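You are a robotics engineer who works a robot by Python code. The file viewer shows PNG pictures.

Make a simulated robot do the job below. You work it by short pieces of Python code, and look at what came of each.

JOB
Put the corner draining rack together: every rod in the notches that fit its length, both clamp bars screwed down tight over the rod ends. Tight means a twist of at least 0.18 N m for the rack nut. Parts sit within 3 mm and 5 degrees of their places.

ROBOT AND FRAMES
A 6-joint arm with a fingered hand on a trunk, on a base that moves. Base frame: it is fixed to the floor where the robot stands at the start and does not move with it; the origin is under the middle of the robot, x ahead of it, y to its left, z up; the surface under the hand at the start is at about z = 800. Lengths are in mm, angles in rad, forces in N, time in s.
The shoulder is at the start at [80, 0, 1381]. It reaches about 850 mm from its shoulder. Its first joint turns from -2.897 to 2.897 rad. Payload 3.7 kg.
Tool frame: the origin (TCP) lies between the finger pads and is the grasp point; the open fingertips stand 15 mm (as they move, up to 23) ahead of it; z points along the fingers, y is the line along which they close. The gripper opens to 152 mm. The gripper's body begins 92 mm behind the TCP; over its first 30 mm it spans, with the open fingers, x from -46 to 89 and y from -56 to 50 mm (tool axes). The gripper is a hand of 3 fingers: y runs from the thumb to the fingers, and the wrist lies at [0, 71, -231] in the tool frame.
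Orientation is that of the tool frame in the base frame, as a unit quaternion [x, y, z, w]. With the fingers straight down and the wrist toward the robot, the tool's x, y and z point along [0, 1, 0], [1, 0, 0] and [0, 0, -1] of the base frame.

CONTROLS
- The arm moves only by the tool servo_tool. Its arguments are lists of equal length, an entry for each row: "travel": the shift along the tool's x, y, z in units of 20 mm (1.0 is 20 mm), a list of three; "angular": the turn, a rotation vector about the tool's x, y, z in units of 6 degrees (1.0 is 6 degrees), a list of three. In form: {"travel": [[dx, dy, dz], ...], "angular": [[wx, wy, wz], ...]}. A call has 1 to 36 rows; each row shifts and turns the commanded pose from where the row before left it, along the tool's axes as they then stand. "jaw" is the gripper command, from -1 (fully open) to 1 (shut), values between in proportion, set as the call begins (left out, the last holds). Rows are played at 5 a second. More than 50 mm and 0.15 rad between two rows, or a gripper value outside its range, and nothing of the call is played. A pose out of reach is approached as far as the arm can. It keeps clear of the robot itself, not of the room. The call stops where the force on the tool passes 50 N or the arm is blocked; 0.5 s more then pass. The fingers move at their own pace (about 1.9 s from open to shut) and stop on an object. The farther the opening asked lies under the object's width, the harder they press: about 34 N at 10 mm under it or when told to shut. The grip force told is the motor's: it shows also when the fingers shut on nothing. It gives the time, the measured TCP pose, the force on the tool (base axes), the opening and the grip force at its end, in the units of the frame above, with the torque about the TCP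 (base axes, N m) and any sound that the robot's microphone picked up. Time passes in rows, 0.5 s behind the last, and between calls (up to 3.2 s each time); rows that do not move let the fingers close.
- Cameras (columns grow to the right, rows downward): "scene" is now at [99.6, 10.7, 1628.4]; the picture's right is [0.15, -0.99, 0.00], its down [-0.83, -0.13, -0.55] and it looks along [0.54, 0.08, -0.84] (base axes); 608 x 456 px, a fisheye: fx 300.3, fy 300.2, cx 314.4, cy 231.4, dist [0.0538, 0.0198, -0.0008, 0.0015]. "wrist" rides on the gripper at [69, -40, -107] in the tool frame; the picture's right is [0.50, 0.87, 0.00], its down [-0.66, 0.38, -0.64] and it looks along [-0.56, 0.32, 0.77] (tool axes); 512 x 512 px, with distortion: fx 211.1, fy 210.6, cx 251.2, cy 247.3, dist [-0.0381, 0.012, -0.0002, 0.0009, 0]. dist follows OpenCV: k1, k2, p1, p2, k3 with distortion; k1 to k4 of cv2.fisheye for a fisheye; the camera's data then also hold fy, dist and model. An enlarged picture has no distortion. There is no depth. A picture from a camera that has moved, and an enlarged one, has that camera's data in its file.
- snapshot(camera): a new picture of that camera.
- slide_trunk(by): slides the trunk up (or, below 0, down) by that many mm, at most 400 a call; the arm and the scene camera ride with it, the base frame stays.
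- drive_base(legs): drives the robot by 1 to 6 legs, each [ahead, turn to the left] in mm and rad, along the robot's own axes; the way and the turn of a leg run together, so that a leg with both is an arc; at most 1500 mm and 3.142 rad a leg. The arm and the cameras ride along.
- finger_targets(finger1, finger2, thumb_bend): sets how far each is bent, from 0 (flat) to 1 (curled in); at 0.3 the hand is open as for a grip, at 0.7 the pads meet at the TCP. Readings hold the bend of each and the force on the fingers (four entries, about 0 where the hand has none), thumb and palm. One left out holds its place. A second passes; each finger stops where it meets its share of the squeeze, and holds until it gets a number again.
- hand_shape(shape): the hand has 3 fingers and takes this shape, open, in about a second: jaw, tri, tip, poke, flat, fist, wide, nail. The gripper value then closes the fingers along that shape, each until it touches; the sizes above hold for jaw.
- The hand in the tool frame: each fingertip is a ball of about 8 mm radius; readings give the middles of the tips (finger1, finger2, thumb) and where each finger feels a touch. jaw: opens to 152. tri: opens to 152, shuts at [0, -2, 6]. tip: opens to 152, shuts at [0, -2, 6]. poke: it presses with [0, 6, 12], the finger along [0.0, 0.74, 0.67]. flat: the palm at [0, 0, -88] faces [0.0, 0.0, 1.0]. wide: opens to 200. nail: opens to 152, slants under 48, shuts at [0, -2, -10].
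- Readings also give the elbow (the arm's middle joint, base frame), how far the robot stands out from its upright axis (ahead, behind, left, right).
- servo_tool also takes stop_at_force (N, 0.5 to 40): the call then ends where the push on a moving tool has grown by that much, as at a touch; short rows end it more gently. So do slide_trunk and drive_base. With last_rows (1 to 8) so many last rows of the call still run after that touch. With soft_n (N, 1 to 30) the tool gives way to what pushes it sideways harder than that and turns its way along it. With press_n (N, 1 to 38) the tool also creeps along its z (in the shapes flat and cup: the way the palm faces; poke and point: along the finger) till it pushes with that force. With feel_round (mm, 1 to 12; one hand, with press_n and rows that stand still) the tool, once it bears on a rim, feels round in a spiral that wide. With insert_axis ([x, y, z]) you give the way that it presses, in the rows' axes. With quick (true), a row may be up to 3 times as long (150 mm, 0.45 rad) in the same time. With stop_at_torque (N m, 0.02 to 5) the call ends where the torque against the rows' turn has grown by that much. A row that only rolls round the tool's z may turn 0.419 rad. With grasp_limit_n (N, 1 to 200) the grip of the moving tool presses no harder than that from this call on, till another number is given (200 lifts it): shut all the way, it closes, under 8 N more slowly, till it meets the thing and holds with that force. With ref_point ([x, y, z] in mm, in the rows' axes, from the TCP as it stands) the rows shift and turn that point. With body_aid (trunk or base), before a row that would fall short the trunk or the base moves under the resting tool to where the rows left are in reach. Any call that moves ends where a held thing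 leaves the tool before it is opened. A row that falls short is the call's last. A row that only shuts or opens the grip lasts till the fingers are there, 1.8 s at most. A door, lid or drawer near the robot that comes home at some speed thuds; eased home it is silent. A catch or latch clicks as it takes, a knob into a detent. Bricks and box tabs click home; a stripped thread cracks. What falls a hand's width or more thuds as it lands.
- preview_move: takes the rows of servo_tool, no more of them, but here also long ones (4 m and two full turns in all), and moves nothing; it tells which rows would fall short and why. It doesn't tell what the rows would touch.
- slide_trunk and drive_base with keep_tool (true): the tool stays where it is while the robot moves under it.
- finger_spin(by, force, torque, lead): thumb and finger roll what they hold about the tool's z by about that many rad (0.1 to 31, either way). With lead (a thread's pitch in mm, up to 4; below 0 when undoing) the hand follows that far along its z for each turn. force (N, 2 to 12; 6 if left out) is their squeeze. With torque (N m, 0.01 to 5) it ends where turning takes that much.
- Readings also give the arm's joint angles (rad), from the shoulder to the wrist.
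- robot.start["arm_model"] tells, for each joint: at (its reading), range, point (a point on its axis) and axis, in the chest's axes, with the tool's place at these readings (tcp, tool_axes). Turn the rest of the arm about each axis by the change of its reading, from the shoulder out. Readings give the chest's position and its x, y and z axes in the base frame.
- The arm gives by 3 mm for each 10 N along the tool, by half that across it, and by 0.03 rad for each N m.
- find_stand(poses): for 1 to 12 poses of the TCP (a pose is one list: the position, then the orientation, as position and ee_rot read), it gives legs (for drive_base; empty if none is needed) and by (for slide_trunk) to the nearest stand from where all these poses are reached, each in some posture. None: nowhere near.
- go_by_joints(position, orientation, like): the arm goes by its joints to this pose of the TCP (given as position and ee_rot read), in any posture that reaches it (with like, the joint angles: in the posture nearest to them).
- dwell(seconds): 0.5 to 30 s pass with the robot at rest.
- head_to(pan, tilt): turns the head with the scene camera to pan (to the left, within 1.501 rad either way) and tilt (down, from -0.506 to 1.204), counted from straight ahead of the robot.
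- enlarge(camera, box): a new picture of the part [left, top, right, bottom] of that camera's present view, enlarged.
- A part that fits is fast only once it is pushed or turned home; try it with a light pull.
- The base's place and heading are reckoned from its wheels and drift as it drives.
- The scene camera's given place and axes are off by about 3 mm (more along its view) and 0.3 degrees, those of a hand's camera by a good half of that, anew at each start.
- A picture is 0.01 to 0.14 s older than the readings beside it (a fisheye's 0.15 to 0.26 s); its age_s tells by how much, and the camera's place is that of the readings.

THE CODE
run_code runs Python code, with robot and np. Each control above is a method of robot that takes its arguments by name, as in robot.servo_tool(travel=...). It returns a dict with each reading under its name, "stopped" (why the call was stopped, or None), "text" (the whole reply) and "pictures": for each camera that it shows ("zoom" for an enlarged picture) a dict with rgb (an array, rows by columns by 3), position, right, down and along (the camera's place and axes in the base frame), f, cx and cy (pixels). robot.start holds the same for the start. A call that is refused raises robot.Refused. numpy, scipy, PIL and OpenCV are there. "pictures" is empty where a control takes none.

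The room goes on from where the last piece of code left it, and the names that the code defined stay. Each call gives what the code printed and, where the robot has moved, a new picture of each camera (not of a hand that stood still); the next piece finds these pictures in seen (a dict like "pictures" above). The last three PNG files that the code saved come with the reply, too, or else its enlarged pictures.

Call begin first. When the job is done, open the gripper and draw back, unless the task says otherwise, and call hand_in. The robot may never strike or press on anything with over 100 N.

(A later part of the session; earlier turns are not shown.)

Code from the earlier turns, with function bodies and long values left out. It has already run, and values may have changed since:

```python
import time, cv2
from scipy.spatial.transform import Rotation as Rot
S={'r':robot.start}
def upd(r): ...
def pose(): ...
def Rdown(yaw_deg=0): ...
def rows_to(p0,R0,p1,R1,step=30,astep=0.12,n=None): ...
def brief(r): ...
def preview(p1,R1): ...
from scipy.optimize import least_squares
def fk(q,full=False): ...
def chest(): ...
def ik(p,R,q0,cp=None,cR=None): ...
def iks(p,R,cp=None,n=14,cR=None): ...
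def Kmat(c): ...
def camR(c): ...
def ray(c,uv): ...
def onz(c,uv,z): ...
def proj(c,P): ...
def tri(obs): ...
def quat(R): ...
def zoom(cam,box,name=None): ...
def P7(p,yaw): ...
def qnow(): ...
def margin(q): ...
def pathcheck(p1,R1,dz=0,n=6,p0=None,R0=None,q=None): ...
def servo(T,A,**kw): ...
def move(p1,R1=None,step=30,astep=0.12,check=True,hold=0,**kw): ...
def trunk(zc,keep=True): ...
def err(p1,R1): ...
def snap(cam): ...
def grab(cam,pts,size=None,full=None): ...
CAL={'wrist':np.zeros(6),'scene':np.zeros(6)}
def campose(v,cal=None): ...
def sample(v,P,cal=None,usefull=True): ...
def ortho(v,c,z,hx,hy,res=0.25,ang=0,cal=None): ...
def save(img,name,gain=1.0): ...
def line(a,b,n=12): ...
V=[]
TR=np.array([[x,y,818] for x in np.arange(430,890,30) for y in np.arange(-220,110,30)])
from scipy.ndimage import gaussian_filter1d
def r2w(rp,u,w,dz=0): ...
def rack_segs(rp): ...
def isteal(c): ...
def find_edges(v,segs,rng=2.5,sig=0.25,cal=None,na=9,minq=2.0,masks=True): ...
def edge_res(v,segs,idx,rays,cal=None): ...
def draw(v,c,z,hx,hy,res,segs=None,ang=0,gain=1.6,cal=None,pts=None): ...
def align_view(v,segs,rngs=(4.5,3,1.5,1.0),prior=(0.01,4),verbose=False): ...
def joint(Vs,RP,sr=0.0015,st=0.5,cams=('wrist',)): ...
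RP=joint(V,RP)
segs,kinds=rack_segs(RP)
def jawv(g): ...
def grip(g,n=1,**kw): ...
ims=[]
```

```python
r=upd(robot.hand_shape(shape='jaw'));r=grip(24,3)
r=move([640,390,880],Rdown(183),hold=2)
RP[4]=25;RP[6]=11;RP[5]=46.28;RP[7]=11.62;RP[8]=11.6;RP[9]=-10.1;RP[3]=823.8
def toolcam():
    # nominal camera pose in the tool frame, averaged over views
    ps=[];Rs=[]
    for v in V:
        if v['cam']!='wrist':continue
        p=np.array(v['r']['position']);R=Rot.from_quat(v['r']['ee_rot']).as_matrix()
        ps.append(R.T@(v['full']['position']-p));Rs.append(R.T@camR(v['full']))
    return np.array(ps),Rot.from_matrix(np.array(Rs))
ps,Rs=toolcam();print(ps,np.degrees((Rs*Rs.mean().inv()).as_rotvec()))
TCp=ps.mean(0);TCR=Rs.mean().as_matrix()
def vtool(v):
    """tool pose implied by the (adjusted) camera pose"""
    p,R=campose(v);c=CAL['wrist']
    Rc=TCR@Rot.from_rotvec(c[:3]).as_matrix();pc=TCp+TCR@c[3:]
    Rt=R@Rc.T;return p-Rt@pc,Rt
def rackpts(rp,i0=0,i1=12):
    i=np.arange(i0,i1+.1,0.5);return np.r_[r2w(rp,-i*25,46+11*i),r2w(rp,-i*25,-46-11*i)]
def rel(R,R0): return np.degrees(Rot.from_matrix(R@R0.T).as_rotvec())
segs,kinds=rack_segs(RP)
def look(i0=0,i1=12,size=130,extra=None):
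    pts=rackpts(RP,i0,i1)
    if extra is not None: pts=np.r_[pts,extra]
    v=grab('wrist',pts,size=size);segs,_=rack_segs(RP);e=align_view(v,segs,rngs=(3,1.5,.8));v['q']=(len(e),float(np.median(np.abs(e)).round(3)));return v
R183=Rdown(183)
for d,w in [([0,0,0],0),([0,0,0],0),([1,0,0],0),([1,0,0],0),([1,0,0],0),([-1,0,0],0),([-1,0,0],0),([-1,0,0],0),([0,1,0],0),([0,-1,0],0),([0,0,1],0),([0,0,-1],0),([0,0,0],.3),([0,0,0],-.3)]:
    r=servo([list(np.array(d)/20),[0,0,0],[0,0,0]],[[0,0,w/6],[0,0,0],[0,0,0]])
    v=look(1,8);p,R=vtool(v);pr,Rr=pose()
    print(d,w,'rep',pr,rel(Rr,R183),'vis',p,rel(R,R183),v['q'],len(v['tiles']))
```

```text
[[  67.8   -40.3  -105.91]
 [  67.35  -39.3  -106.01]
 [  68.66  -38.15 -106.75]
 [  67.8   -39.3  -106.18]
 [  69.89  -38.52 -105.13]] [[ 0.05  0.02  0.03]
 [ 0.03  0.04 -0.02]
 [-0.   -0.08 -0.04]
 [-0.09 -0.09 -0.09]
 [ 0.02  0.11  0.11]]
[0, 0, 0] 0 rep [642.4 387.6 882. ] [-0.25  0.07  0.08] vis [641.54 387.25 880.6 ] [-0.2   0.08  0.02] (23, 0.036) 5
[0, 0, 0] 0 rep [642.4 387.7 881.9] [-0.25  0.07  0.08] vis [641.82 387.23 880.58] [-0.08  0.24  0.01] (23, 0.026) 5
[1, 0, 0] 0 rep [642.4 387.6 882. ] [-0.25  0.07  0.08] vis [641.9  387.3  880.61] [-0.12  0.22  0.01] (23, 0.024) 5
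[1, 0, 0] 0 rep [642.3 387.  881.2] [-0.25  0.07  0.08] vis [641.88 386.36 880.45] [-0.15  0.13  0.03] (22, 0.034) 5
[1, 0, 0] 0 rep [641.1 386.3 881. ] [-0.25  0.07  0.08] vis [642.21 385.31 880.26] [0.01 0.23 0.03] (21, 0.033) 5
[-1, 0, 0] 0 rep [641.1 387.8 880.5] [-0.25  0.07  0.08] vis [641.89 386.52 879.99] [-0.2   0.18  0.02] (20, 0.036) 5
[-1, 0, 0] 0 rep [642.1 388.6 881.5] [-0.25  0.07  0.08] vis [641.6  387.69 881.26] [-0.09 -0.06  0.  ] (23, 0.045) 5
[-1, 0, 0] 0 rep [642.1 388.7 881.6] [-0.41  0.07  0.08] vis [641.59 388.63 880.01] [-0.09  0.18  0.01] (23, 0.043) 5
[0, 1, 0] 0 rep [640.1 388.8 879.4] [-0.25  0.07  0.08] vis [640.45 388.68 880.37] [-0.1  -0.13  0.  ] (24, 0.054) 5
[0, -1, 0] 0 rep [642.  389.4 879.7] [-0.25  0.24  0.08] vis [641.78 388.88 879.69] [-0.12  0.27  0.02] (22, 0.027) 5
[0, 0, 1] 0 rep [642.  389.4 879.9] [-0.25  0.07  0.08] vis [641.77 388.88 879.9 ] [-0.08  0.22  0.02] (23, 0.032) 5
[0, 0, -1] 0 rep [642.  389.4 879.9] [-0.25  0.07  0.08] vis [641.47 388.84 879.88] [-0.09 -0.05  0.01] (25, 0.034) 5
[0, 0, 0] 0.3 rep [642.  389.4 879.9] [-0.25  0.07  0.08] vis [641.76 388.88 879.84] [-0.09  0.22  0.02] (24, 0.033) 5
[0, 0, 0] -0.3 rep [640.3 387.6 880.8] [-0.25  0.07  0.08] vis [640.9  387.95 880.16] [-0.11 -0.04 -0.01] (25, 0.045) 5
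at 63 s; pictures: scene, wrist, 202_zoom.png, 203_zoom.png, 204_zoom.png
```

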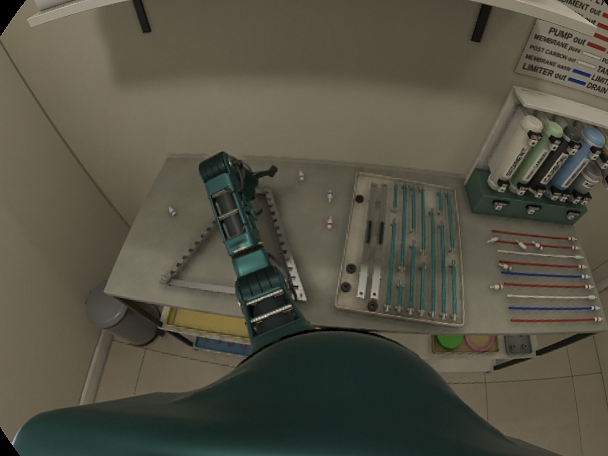

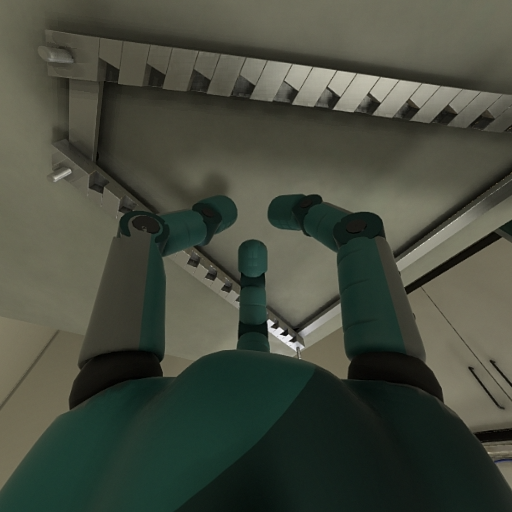

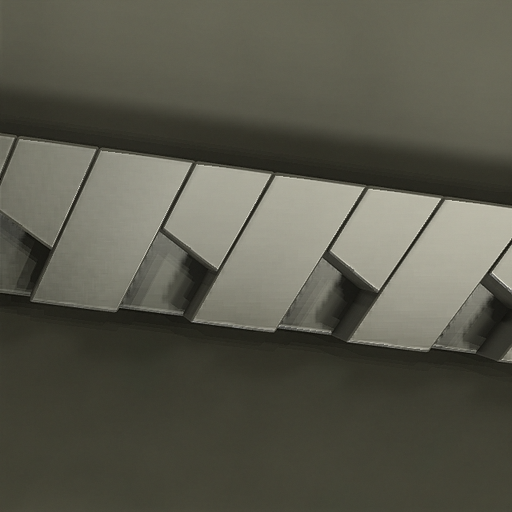

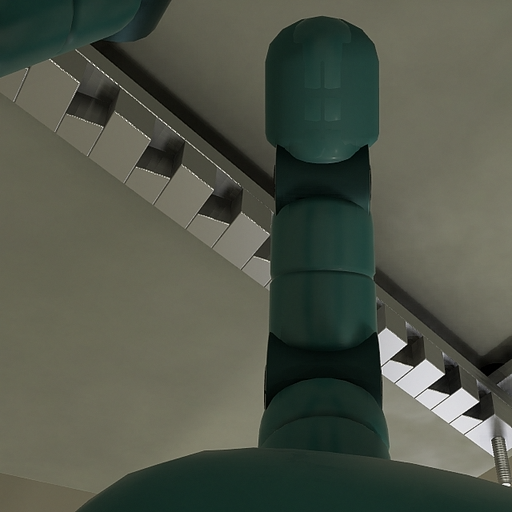

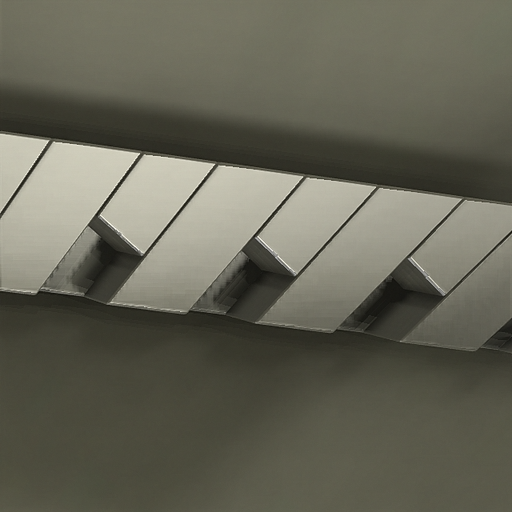

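```python
def find_edges(v,segs,rng=2.5,sig=0.25,cal=None,na=9,minq=2.5,masks=True):
    d=segs[:,1]-segs[:,0];n=np.c_[-d[:,1],d[:,0],0*d[:,0]];n/=np.linalg.norm(n,axis=1,keepdims=True)
    W=max(rng+1,3.0);s=np.arange(-W,W+.001,0.1);a=np.linspace(0,1,na)
    P=segs[:,0][:,None,None]+d[:,None,None]*a[None,:,None,None]+n[:,None,None]*s[None,None,:,None]
    C=sample(v,P,cal,usefull=False);G=np.log(C.mean(-1)+8).mean(1)
    gr=gaussian_filter1d(np.abs(gaussian_filter1d(G,1.0,axis=1,order=1)),sig/0.1,axis=1)
    med=np.percentile(gr,35,axis=1);m=np.abs(s)<=rng+1e-6;gr=gr[:,m];s=s[m]
    j=gr.argmax(1);q=gr.max(1)/(med+1.5e-3)
    ok=(j>0)&(j<len(s)-1)&(q>minq)&(C.sum(-1).min((1,2))>0)
    if masks: ok&=(isteal(C).mean((1,2))<0.02)
    jj=np.clip(j,1,len(s)-2);I=np.arange(len(j));a_,b_,c_=gr[I,jj-1],gr[I,jj],gr[I,jj+1]
    sv=s[jj]+0.1*np.clip(0.5*(a_-c_)/(a_-2*b_+c_-1e-12),-.5,.5)
    pts=segs.mean(1)+n*sv[:,None]
    p,R=campose(v,cal);X=(pts-p)@R
    return np.where(ok)[0],X[ok]/X[ok,2:],sv[ok]
align_view(v,segs,rngs=(1.5,.8),verbose=True);V.append(v)
QSEED=[-.3,.6,0,1.0,-.5,-1.3,-2.0]
def score(poses,zc,cp=None,cR=None):
    if cp is None: cp,cR=chest()
    cp=np.array([cp[0],cp[1],zc]);best=9;q=np.array(QSEED)
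    for p,R in poses:
        q,e=ik(p,R,q,cp,cR)
        if e>1e-3: return -e
        m=margin(q);best=min(best,m[4],(m[2])*0.6,m[5]+.2,m[1])
    return best
def best_trunk(poses,cp=None,cR=None,zs=np.arange(1080,1481,25)):
    sc_=[score(poses,z,cp,cR) for z in zs];i=int(np.argmax(sc_));return zs[i],sc_[i]
for ps in ([([600,-50,930],Rdown(90))],[([520,-50,930],Rdown(90))],[([700,-50,930],Rdown(90))],[([600,200,930],Rdown(135))]): print(ps[0][0],best_trunk(ps))
r=move([640,390,930],Rdown(183));r=trunk(1360)
print(pathcheck([600,-60,930],Rdown(90)))
r=move([600,-60,930],Rdown(90),hold=2);print(brief(r))
VT=[grab('wrist',TR,size=120)]
vs=grab('scene',rackpts(RP),size=90);align_view(vs,segs,verbose=True);V.append(vs)
save(ortho(VT[0],[655,-60],818,250,185,0.45),'o2.png',1.5)
```

```text
69 med 0.052 inl 1.0 [ 0.16 -0.12 -0.01] [ 0.41 -0.54 -0.6 ]
[600, -50, 930] (np.int64(1480), np.float64(0.5645784921600625))
[520, -50, 930] (np.int64(1480), np.float64(0.4792189178106805))
[700, -50, 930] (np.int64(1355), np.float64(0.4508370465238374))
[600, 200, 930] (np.int64(1480), np.float64(0.6456902377429452))
(np.float64(8.494127650973236e-11), array([2.37, 1.58, 0.9 , 2.17, 0.24, 0.5 ]), array([ 0.24,  0.52,  0.  ,  1.5 , -0.69, -1.77, -2.03]))
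t=69.8 pos=[600.3, -60.6, 927.8] q=[0.0, 1.0, 0.004, 0.001] F=[0.3, -0.5, 0.0] T=[0.0, -0.01, -0.02] gap=25.0 ff=0.1 stop=None
110 med 0.108 inl 0.77 [ 0.14 -0.14  0.18] [ 2.03  0.57 -1.37]
at 70 s; pictures: scene, wrist, o2.png
```

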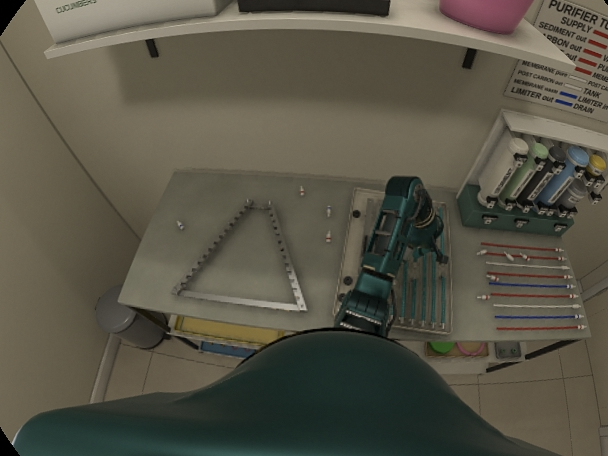

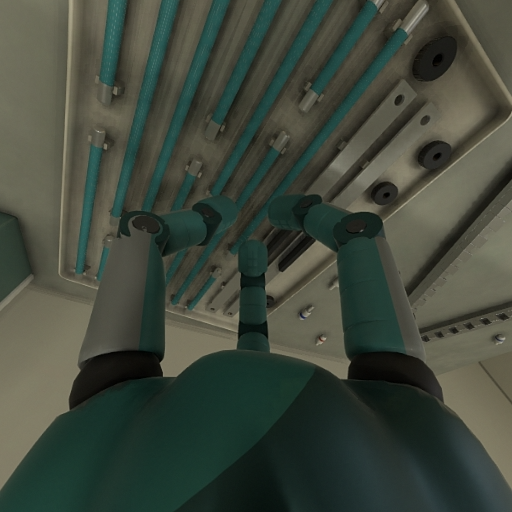

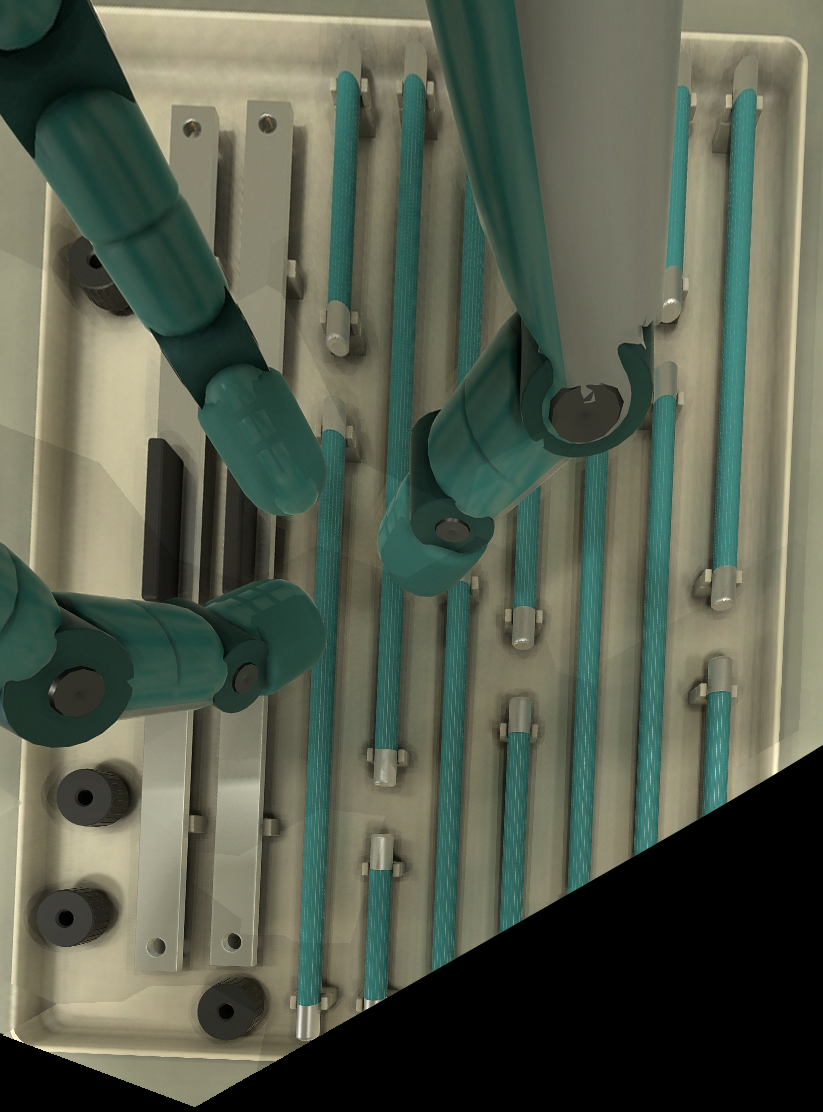

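```python
for P,yaw,zc in (([520,-160,930],90,1400),([530,20,930],110,1400),([700,0,930],120,1300),([690,-130,930],100,1270)):
    trunk(zc) if pathcheck(*pose(),dz=zc-S['r']['chest position'][2],n=1)[0]<1e-3 else print('no trunk')
    e,mm,q=pathcheck(P,Rdown(yaw))
    if e>0.012: print('skip',P,yaw,e,mm,q);continue
    r=move(P,Rdown(yaw),hold=2);print(brief(r))
    VT.append(grab('wrist',TR,size=130))
ims=[ortho(v,[655,-60],818,250,185,0.9) for v in VT[1:]]
save(np.hstack(ims),'o1.png',1.5)
```

```text
t=72.8 pos=[518.0, -160.3, 929.7] q=[0.0, 1.0, 0.0, -0.002] F=[-0.3, 0.4, -0.9] T=[0.02, 0.01, 0.01] gap=25.0 ff=0.1 stop=None
t=75.2 pos=[532.2, 20.6, 929.0] q=[-0.174, 0.985, 0.0, 0.0] F=[0.7, -0.1, -0.4] T=[-0.03, 0.01, 0.01] gap=25.0 ff=0.0 stop=None
t=79.2 pos=[701.4, 1.5, 930.5] q=[-0.258, 0.966, -0.003, 0.0] F=[-0.1, 0.6, 0.1] T=[-0.01, 0.01, 0.0] gap=25.0 ff=0.0 stop=None
t=81.9 pos=[688.4, -130.6, 930.8] q=[-0.086, 0.996, 0.002, -0.001] F=[0.4, -1.1, -0.8] T=[-0.01, 0.0, 0.05] gap=25.0 ff=0.1 stop=None
at 82 s; pictures: scene, wrist, o1.png
```

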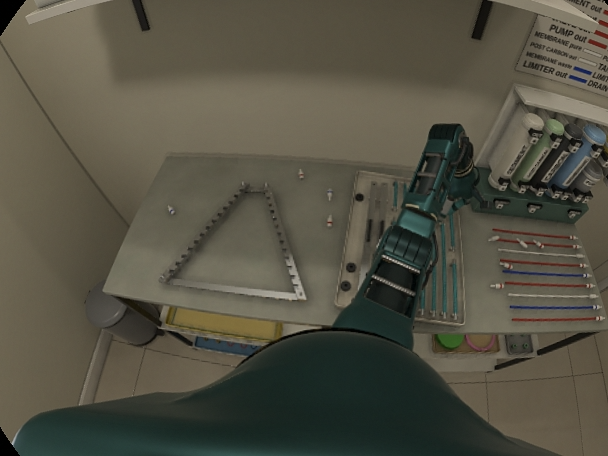

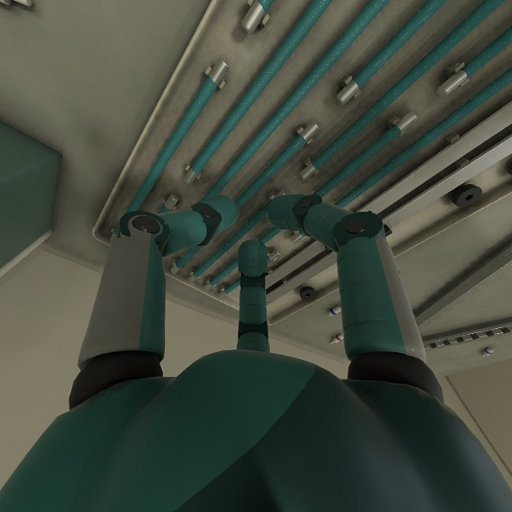

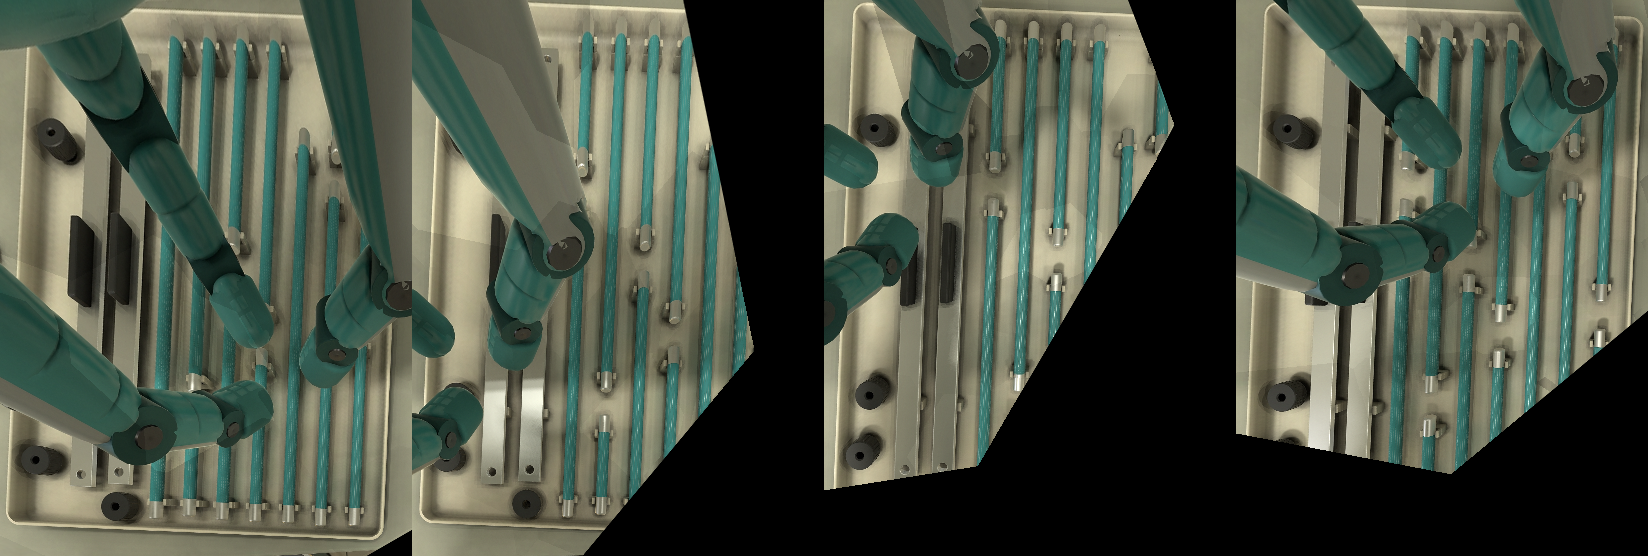

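```python
def unit(a): a=np.array(a,float);return a/np.linalg.norm(a,axis=-1,keepdims=True)
def tealness(C): return (C[...,1]-C[...,0])/(C[...,1]+C[...,0]+10)
RR=5.0
def rod_obs(v,c,a,Lt,rng=3,step=6,skip=0,wtol=1.0):
    """silhouette rays and sleeve-end rays (camera frame) of a rod near the model c,a (teal length Lt)"""
    p,R=campose(v);a=unit(a);c=np.array(c,float)
    ts=np.arange(-Lt/2+7,Lt/2-6.9,step);ts=ts[np.abs(ts)>=skip]
    n=unit(np.cross(a,c-p));f=unit(np.cross(a,n));f*=np.sign(f@(p-c))
    s=np.arange(-RR-rng-3,RR+rng+3,0.1);al=np.linspace(-2,2,5)
    P=c+(ts[:,None,None,None]+al[None,:,None,None])*a+s[None,None,:,None]*n
    C=sample(v,P,usefull=False);good=C.sum(-1).min((1,2))>0;C=C.mean(1);T=gaussian_filter1d(tealness(C),1,axis=1)
    sil=[];offs=[]
    for k,t in enumerate(ts):
        if not good[k]: continue
        m=np.r_[0,(T[k]>0.17).astype(int),0];st=np.where(np.diff(m)==1)[0];en=np.where(np.diff(m)==-1)[0]
        if len(st)==0: continue
        i0,i1=st[0],en[-1]
        if i0<10 or i1>len(s)-10 or abs((i1-i0)*.1-2*RR)>wtol: continue
        ed=[]
        for i,sg in ((i0,1),(i1-1,-1)):
            w=np.arange(i-8,i+9);ci=C[k,np.clip(i+sg*7,0,len(s)-1)];co=C[k,np.clip(i-sg*7,0,len(s)-1)];d=ci-co
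            fr=np.clip((C[k,w]-co)@d/(d@d+1e-6),0,1)
            ed.append(s[w[-1]]+.05-fr.sum()*.1 if sg==1 else s[w[0]]-.05+fr.sum()*.1)
        for e,sg in zip(ed,(-1,1)):
            X=(c+t*a+e*n-p)@R;sil.append(np.r_[X/X[2],sg,t])
        offs.append((t,(ed[0]+ed[1])/2,ed[1]-ed[0]))
    ends=[];offs=np.array(offs).reshape(-1,3)
    if len(offs):
      for sg in (-1,1):
        k=np.argmax(sg*offs[:,0]);o=offs[k,1]
        if abs(offs[k,0]-sg*Lt/2)>45 and rng>1.5: o=np.median(offs[:,1])
        u=np.arange(-rng*2-5,rng*2+5,0.1);ws=np.linspace(-1,1,5)
        P=c+(sg*(Lt/2+u))[:,None,None]*a+f*(RR-.05)+(o+ws)[None,:,None]*n
        C=sample(v,P,usefull=False)
        if C.sum(-1).min()<=0: continue
        C=C.mean(1);T=gaussian_filter1d(tealness(C),1)
        m=T>0.17;i=int(m.sum())
        if i<25 or i>len(u)-25 or not m[:i-6].all() or m[i+6:].any(): continue
        # the run across must be a lone rod just inside the end
        Q=c+sg*(Lt/2+u[i]-7)*a+(o+np.array([-7.5,-3,0,3,7.5]))[:,None]*n
        tq=tealness(sample(v,Q,usefull=False))
        if tq[0]>.17 or tq[-1]>.17 or tq[1:4].min()<.12: continue
        w=np.arange(i-15,i+16);ci=C[i-18:i-12].mean(0);co=C[i+12:i+18].mean(0);d=ci-co
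        fr=np.clip((C[w]-co)@d/(d@d+1e-6),0,1);ue=u[w[0]]-.05+fr.sum()*.1
        X=(c+sg*(Lt/2+ue)*a+f*(RR-.05)+o*n-p)@R;ends.append(np.r_[X/X[2],sg,ue])
    return np.array(sil).reshape(-1,5),np.array(ends).reshape(-1,5),offs
def rod_res(v,c,a,Lt,obs,rr=None):
    if rr is None: rr=RR
    p,R=campose(v);a=unit(a);sil,ends=obs[:2]
    n=unit(np.cross(a,c-p));f=unit(np.cross(a,n));f*=np.sign(f@(p-c));h=(p-c)@f
    D=sil[:,:3]@R.T;dn=D@n;df=-(D@f)
    e1=h*dn/np.hypot(dn,df)-sil[:,3]*rr
    D=ends[:,:3]@R.T;t=(p-c)@a+(D@a)*(h-rr)/(-(D@f))
    ca=np.abs(D@f)/np.linalg.norm(D,axis=1)
    e2=(t-ends[:,3]*Lt/2)*ca
    return e1,e2
px={2:((359,88),(351,316)),9:((345,442),(319,1011)),11:((427,92),(397,757)),0:((391,877),(386,1006)),5:((493,96),(476,468)),6:((471,592),(452,1013)),8:((560,98),(537,618)),3:((530,740),(519,1017)),12:((617,305),(585,1021)),1:((692,103),(684,282)),10:((678,408),(652,1026)),7:((758,107),(738,578)),4:((732,701),(717,1025))}
ROD=np.zeros((13,3));LT=np.zeros(13)
for i,(a,b) in px.items():
    A=np.array([[905-.45*q[1],125-.45*q[0]] for q in (a,b)]);ROD[i,:2]=A.mean(0)+[-1,2];ROD[i,2]=np.arctan2(*(A[0]-A[1])[::-1]);LT[i]=np.linalg.norm(A[0]-A[1])
print(LT,np.degrees(ROD[:,2]))
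ZR=821.;LT0=58.
def rodmodel(i,rod=None,z=None):
    rod=ROD if rod is None else rod;z=ZR if z is None else z
    return np.array([rod[i,0],rod[i,1],z]),np.array([np.cos(rod[i,2]),np.sin(rod[i,2]),0])
for v in VT: v['adj']=np.zeros(6)
def tray_fit(Vs,rng):
    global ROD,ZR,LT0
    for v in Vs: v['ro']=[rod_obs(v,*rodmodel(i),LT0+22*i,rng,step=12) for i in range(13)]
    def f(x):
        rod=x[:39].reshape(13,3);z,l0,rr,dl=x[39:43];out=[]
        for k,v in enumerate(Vs):
            v['adj']=x[43+6*k:49+6*k]
            for i in range(13):
                if len(v['ro'][i][0])==0: continue
                e1,e2=rod_res(v,*rodmodel(i,rod,z),l0+dl*i,v['ro'][i],rr);e=np.r_[e1/.2,e2/.15]/max(1,rng/1.5)
                out.append(np.sign(e)*np.sqrt(2*np.log1p(e*e/2)))
            out+=[v['adj'][:3]/.0015,v['adj'][3:]/.5]
        out+=[(rod[:,:2]-ROD[:,:2]).ravel()/10,(rod[:,2]-np.median(ROD[:,2]))/.01]
        return np.concatenate(out)
    x0=np.r_[ROD.ravel(),ZR,LT0,RR,22,np.concatenate([v['adj'] for v in Vs])]
    o=least_squares(f,x0,x_scale=np.r_[[1,1,.005]*13,1,1,.3,.1,([.002]*3+[1]*3)*len(Vs)],max_nfev=15);f(o.x)
    ROD=o.x[:39].reshape(13,3).copy();ZR,LT0=o.x[39:41];print('z,l0,r,dl',o.x[39:43],'rms',np.sqrt((o.fun**2).mean()))
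    for v in Vs: print('  ',sum(len(r[0]) for r in v['ro']),sum(len(r[1]) for r in v['ro']),np.degrees(v['adj'][:3]),v['adj'][3:])
t=time.time()
tray_fit(VT,5);tray_fit(VT,2);print(time.time()-t)
for i in range(13): print(i,ROD[i,:2],np.degrees(ROD[i,2]).round(2),[len(v['ro'][i][1]) for v in VT])
```

```text
[ 58.09  80.63 102.66 124.75 145.96 167.57 189.64 212.14 234.23 256.32 278.35 299.55 322.52] [-2.22 -2.56 -2.01 -2.27 -2.65 -2.62 -2.58 -2.43 -2.53 -2.62 -2.41 -2.58 -2.56]
z,l0,r,dl [817.11  57.59   4.89  21.93] rms 0.27082667426531976
   228 11 [-0.1  -0.08 -0.02] [ 0.53 -0.98 -0.12]
   220 15 [-0.01 -0.1  -0.06] [ 0.19 -0.28  0.37]
   210 13 [ 0.01  0.04 -0.04] [-0.75  0.13  0.06]
   142 7 [ 0.03  0.04 -0.05] [-0.37  0.27  0.21]
   212 11 [0.05 0.01 0.03] [ 0.24  0.79 -0.52]
z,l0,r,dl [817.21  57.71   4.89  21.91] rms 0.34777287362564546
   240 12 [-0.07 -0.08 -0.01] [ 0.72 -1.1  -0.13]
   252 16 [ 0.   -0.12 -0.07] [ 0.2  -0.22  0.31]
   230 12 [ 0.    0.02 -0.04] [-0.86  0.19  0.04]
   150 8 [ 0.03  0.03 -0.04] [-0.58  0.29  0.44]
   218 11 [0.07 0.03 0.04] [ 0.51  0.83 -0.66]
23.411412000656128
0 [486.31 -46.16] -2.58 [1, 1, 2, 0, 1]
1 [ 817.38 -182.6 ] -2.5 [0, 0, 0, 0, 0]
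2 [817.55 -30.63] -2.45 [2, 1, 2, 1, 1]
3 [ 514.31 -107.01] -2.53 [1, 2, 1, 0, 1]
4 [ 521.36 -197.02] -2.51 [1, 1, 0, 0, 0]
5 [782.19 -88.8 ] -2.5 [0, 2, 2, 2, 1]
6 [548.44 -78.65] -2.5 [0, 1, 1, 1, 1]
7 [ 755.14 -207.32] -2.52 [2, 0, 0, 0, 1]
8 [ 748.07 -117.23] -2.5 [1, 1, 1, 1, 2]
9 [582.47 -20.53] -2.52 [1, 1, 1, 1, 0]
10 [ 586.76 -169.57] -2.53 [1, 2, 0, 0, 1]
11 [717.77 -56.15] -2.49 [2, 2, 2, 1, 2]
12 [ 611.46 -141.16] -2.5 [0, 2, 0, 1, 0]
at 82 s; pictures: none, as the robot has not moved
```

```python
def toolview(v):
    """copy of a wrist view with its camera placed in the tool frame"""
    w=dict(v);w.pop('adj',None);f=dict(v['full']);f['position']=TCp.copy();f['right'],f['down'],f['along']=TCR.T;w['full']=f;return w
TCp=np.array([69.,-39.8,-107.]) 
print(np.array([Rot.from_quat(v['r']['ee_rot']).as_matrix().T@(v['full']['position']-np.array(v['r']['position'])) for v in V+VT if v['cam']=='wrist']).mean(0))
def sideview(v,x=0,res=0.15):
    ys=np.arange(-80,30,res);zs=np.arange(-60,30,res);Zg,Yg=np.meshgrid(zs,ys,indexing='ij')
    im=np.clip(sample(toolview(v),np.stack([0*Yg+x,Yg,Zg],-1))*2,0,255).astype(np.uint8).copy()
    for y in range(-80,30,10): cv2.line(im,(int((y+80)/res),0),(int((y+80)/res),im.shape[0]),(255,255,0) if y else (255,0,0),1)
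    for z in range(-60,30,10): cv2.line(im,(0,int((z+60)/res)),(im.shape[1],int((z+60)/res)),(255,255,0) if z else (255,0,0),1)
    return im
def handgrab():
    v=dict(cam='wrist',full=snap('wrist'),tiles=[zoom('wrist',[110,170,260,320])],r=dict(S['r']));return v
ims=[]
for sh in ('jaw','nail'):
    r=upd(robot.hand_shape(shape=sh));r=grip(20,3);print(r['fingertips']);v=handgrab()
    ims.append(np.hstack([sideview(v,0),sideview(v,9)]))
save(np.vstack(ims),'o1.png')
r=upd(robot.hand_shape(shape='jaw'));r=grip(24,3)
```

```text
[  68.98  -38.93 -106.52]
[[14.8, 8.8, 6.0], [-15.8, 9.1, 5.4], [-0.2, -18.5, 5.9]]
[[15.5, 9.1, -9.5], [-15.8, 8.7, -10.2], [-0.4, -18.4, -10.5]]
at 93 s; pictures: scene, wrist, o1.png
```

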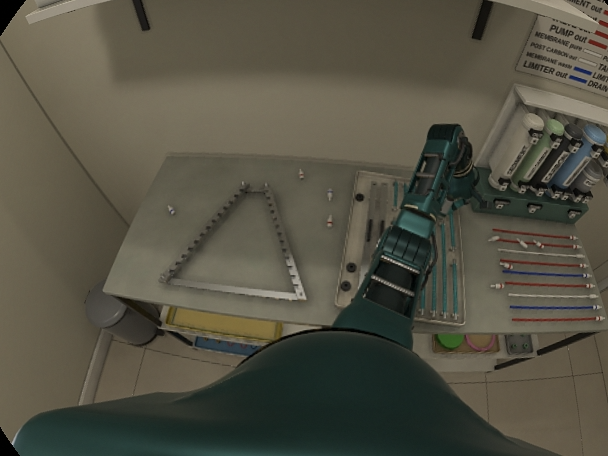

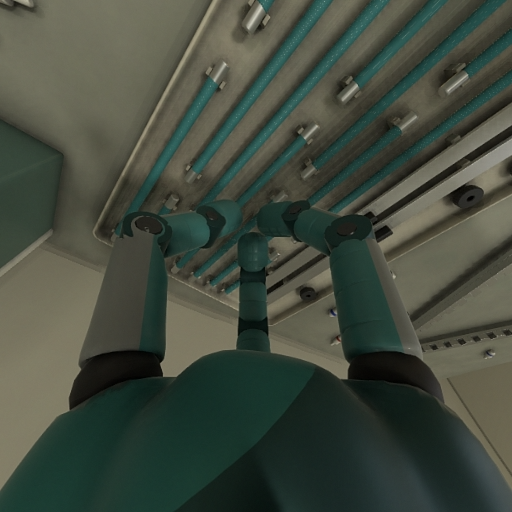

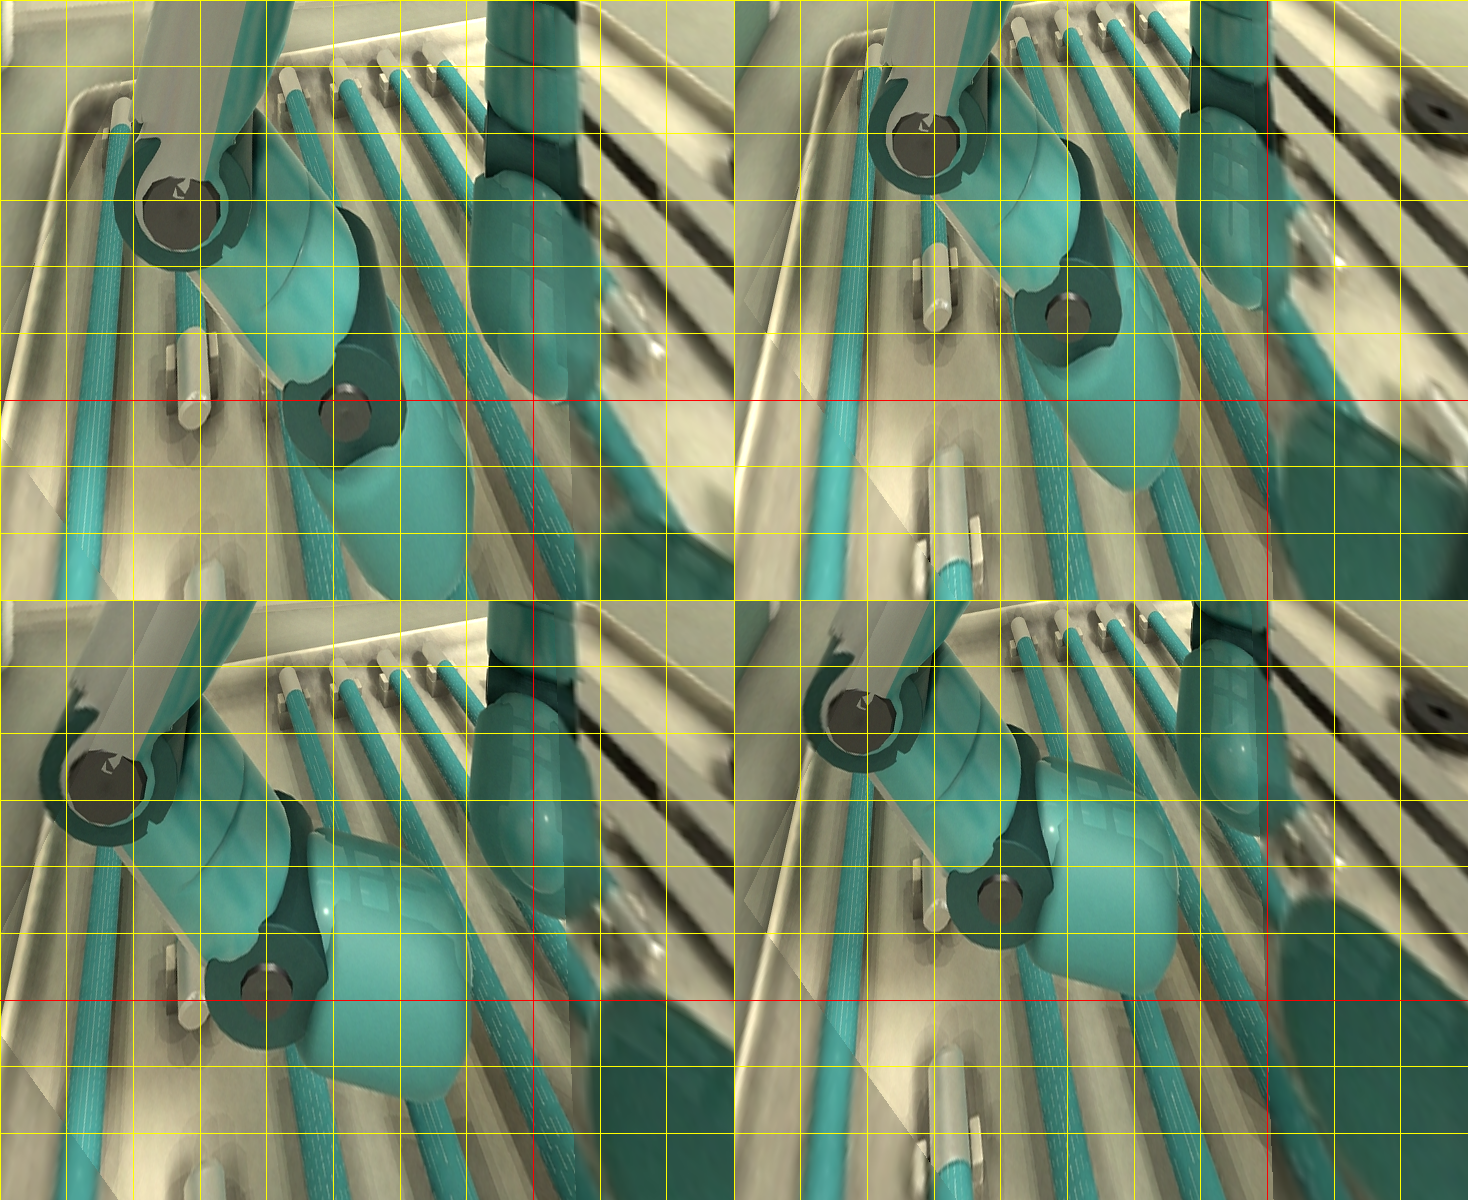

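```python
TCp=np.array([69.,-39.2,-106.7])
PRESENT=set(range(13))
def traypts(ids,step=25):
    out=[]
    for i in ids:
        c,a=rodmodel(i);L=LT0+DL*i;out.append(c+np.linspace(-L/2-5,L/2+5,int(L/step)+2)[:,None]*a)
    return np.concatenate(out)
DL=21.91
def align_tray(v,ids,rngs=(4,1.5),prior=(0.003,3)):
    v.setdefault('adj',np.zeros(6))
    for rg in rngs:
        ro={i:rod_obs(v,*rodmodel(i),LT0+DL*i,rg,step=8) for i in ids};ro={i:o for i,o in ro.items() if len(o[0])}
        def res():
            E=[rod_res(v,*rodmodel(i),LT0+DL*i,o,4.9) for i,o in ro.items()]
            return np.concatenate([e[0] for e in E]),np.concatenate([e[1] for e in E])
        def f(x):
            v['adj']=x;e1,e2=res();return np.r_[e1/.25,e2/.2,x[:3]/prior[0],x[3:]/prior[1]]
        o=least_squares(f,v['adj'].copy(),loss='cauchy',f_scale=max(1,rg),x_scale=[.002]*3+[1]*3);v['adj']=o.x
    v['ro']=ro;e1,e2=res();v['q']=(len(e1),round(float(np.median(np.abs(e1))),2),e2.round(1).tolist());return v
def look_tray(i,rad=130):
    c,a=rodmodel(i);ids=[j for j in PRESENT if abs(ROD[j,1]-ROD[i,1])<100]
    pts=traypts(ids);pts=np.r_[pts[np.linalg.norm(pts-c,axis=1)<rad],traypts([i])]
    return align_tray(grab('wrist',pts,size=150),ids)
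def move_from(p0,R0,p1,R1,step=30,astep=0.12,hold=2,**kw):
    T,A=rows_to(np.array(p0,float),R0,p1,R1,step,astep)
    r=servo(T+[[0,0,0]]*hold,A+[[0,0,0]]*hold,**kw)
    if r['stopped']: print('STOP',r['stopped'])
    return r
def goto(p1,R1,zc=None,safe=930,also=[]):
    """travel at a safe height, with the trunk set for the goal"""
    p0,R0=pose();p1=np.array(p1,float)
    if zc is None: zc,sc_=best_trunk([(p1,R1)]+also)
    z0=S['r']['chest position'][2]
    up=np.r_[p0[:2],max(p0[2],safe)];over=np.r_[p1[:2],max(p1[2],safe)]
    # find a trunk height for the crossing
    best=None
    for zt in sorted(set([z0,zc]+list(np.arange(1100,1481,40))),key=lambda z:abs(z-z0)+abs(z-zc)+0.01*abs(z-zc)):
        e0,m0,q=pathcheck(up,R0,dz=zt-z0,n=1,p0=up,R0=R0)
        if e0>1e-3: continue
        e1,m1,q=pathcheck(over,R1,dz=zt-z0,n=6,p0=up,R0=R0,q=q)
        if e1<1e-3 and min(m0[4],m1[4])>0.04 and min(m0[2],m1[2])>0.15 and m1[5]>0.03: best=zt;break
    if best is None: raise RuntimeError('no crossing height')
    if p0[2]<safe-3:
        dz=up[2]-p0[2]
        if pathcheck(up,R0,n=1)[0]>1e-3 or best-z0>dz:
            trunk(min(z0+dz,1478),keep=False)
        if pose()[0][2]<safe-5: move(up,R0)
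    trunk(best)
    move(over,R1,step=40,astep=0.14)
    if over[2]-p1[2]>3:
        dz=over[2]-p1[2]
        if S['r']['chest position'][2]-zc>dz: trunk(zc+dz);trunk(zc,keep=False)
        else:
            if zc<best: trunk(zc,keep=False)
            else: trunk(zc)
        move(p1,R1,hold=2)
    else: trunk(zc)
    return S['r']
GT=np.array([0,-4.3,6.])
def pickpose(i,up=0,tilt=0,off=0,side=0.85):
    c,a=rodmodel(i);R=Rdown(90+np.degrees(ROD[i,2]))@Rot.from_euler('y',-tilt,degrees=True).as_matrix()
    return c-off*a-R@(GT+[0,-side,0])+[0,0,up],R
p,R=pickpose(0,30);print(p,best_trunk([pickpose(0,30),pickpose(0,0)]))
r=goto(p,R,zc=1400);print(brief(r))
r=grip(22,3);print(r['fingertips'])
v=look_tray(0);pv,Rv=vtool(v);print(v['q'],v['adj'][3:],np.degrees(v['adj'][:3]),'err',pv-p,rel(Rv,R))
```

```text
[486.55 -41.02 853.21] (np.int64(1480), np.float64(0.6561012994096815))
t=98.8 pos=[487.6, -41.9, 853.1] q=[0.022, 1.0, 0.0, 0.0] F=[0.2, 0.2, -0.2] T=[-0.02, -0.01, -0.01] gap=23.6 ff=0.0 stop=None
[[17.1, 9.8, 6.3], [-16.7, 10.2, 6.1], [0.2, -19.4, 6.4]]
(126, 0.04, [-0.0, -0.0, 0.0, -0.0, -0.1, 0.1]) [0.04 0.11 0.56] [ 0.   -0.11 -0.03] err [0.23 0.15 0.19] [-0.05 -0.06 -0.04]
at 100 s; pictures: scene, wrist, 323_zoom.png, 324_zoom.png, 325_zoom.png
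```

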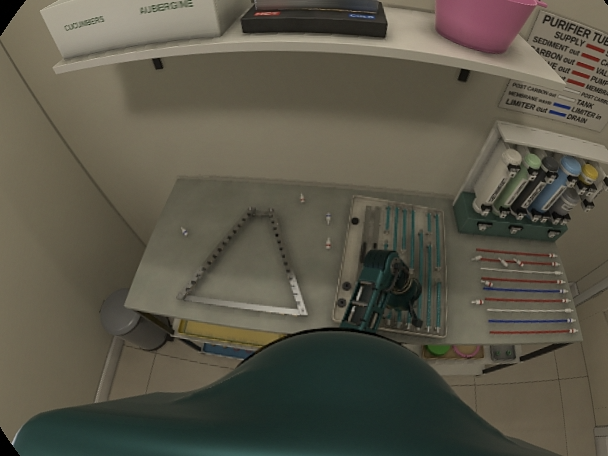

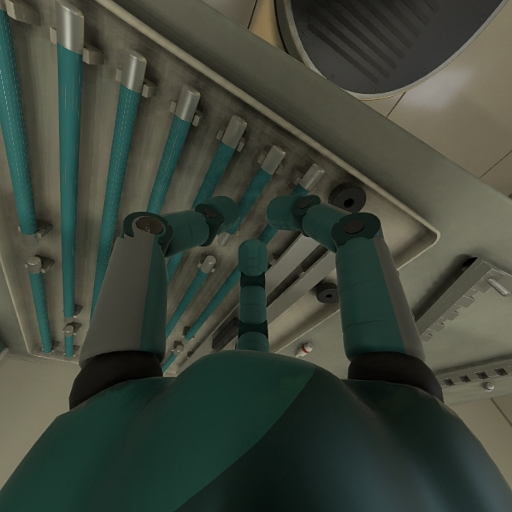

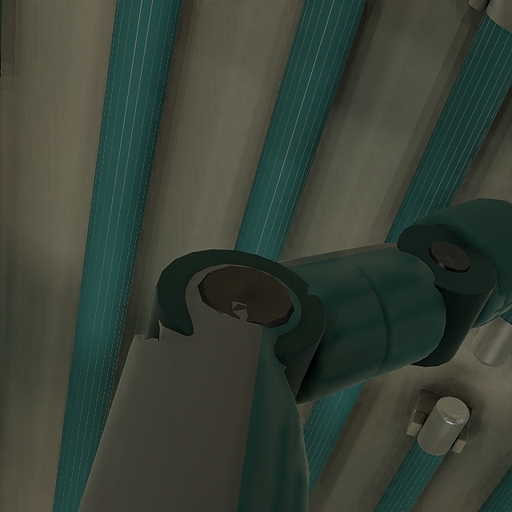

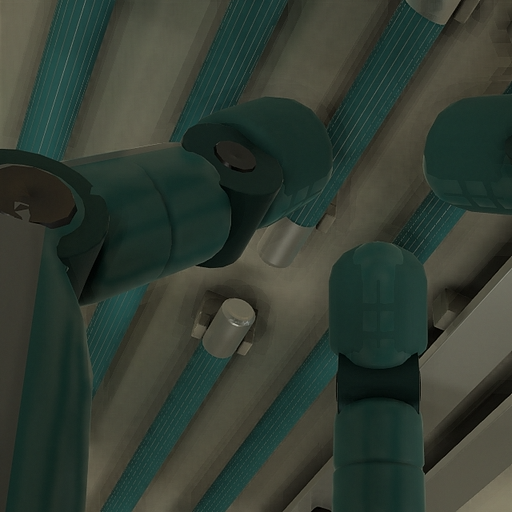

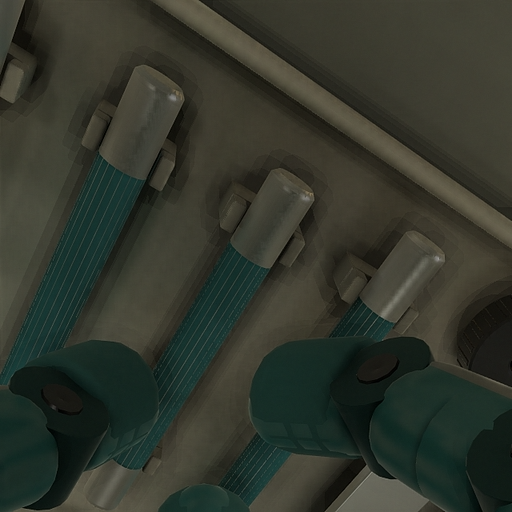

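```python
save(draw(v,[460,-75],ZR,35,45,0.08,None,ROD[0,2],gain=2.0,pts=[rodmodel(j)[0]-rodmodel(j)[1]*(LT0+DL*j)/2 for j in (0,6,3)]),'o1.png')
p,R=pickpose(0,0.5)
r=move_from(pv,Rv,p,R,step=6,stop_at_force=4);print(r['text'])
v=look_tray(0);pv,Rv=vtool(v);print(v['q'],v['adj'][3:],np.degrees(v['adj'][:3]),'err',pv-p,rel(Rv,R))
save(zoom('wrist',[170,130,370,330])['rgb'],'o2.png',2)
```

```text
clock: 101.6
position: [484.7, -41.1, 822.9]
ee_rot: [0.022, 1.0, 0.0, 0.001]
force: [-0.4, -1.2, 2.7]
mean force: [-0.1, -1.9, 1.75]
ft_torque: [0.05, 0.01, 0.0]
finger_gap: 22.3
finger_force: 0.1
shape: jaw
bend: [0.65, 0.64, 0.64]
finger forces: [1.2, 1.7, 0.0, 0.0, 0.1, 0.0]
fingertips: [[16.1, 8.4, 6.6], [-15.4, 9.3, 5.7], [0.2, -19.4, 6.4]]
touch: [[24.1, 20.9, 1.9], [-24.0, 20.7, 1.5], -]
joint angles: [0.26, 0.119, 0.0, 1.548, -0.681, -1.51, -1.796]
elbow: [233.3, 96.5, 1062.7]
joints allow a turn about the tool's z of: [0.873, -1.047]
trunk travel left (down, up): [-762.0, 78.0]
robot x, y, heading: [79.6, 115.6, 0.001]
stands out: [465.0, 268.0, 304.0, 304.0]
chest position: [80.6, 116.1, 1399.0]
chest axes: [[1.0, 0.0018, 0.0001], [-0.0018, 1.0, 0.0003], [-0.0001, -0.0003, 1.0]]
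head pan, tilt: [0.15, 0.99]
(142, 0.11, [0.0, -0.1, -1.9, -0.9, 0.3]) [0.72 1.91 0.41] [-1.1  -0.01  0.04] err [-0.92  0.32 -0.52] [-0.94  0.02 -0.08]
at 102 s; pictures: scene, wrist, o1.png, o2.png
```

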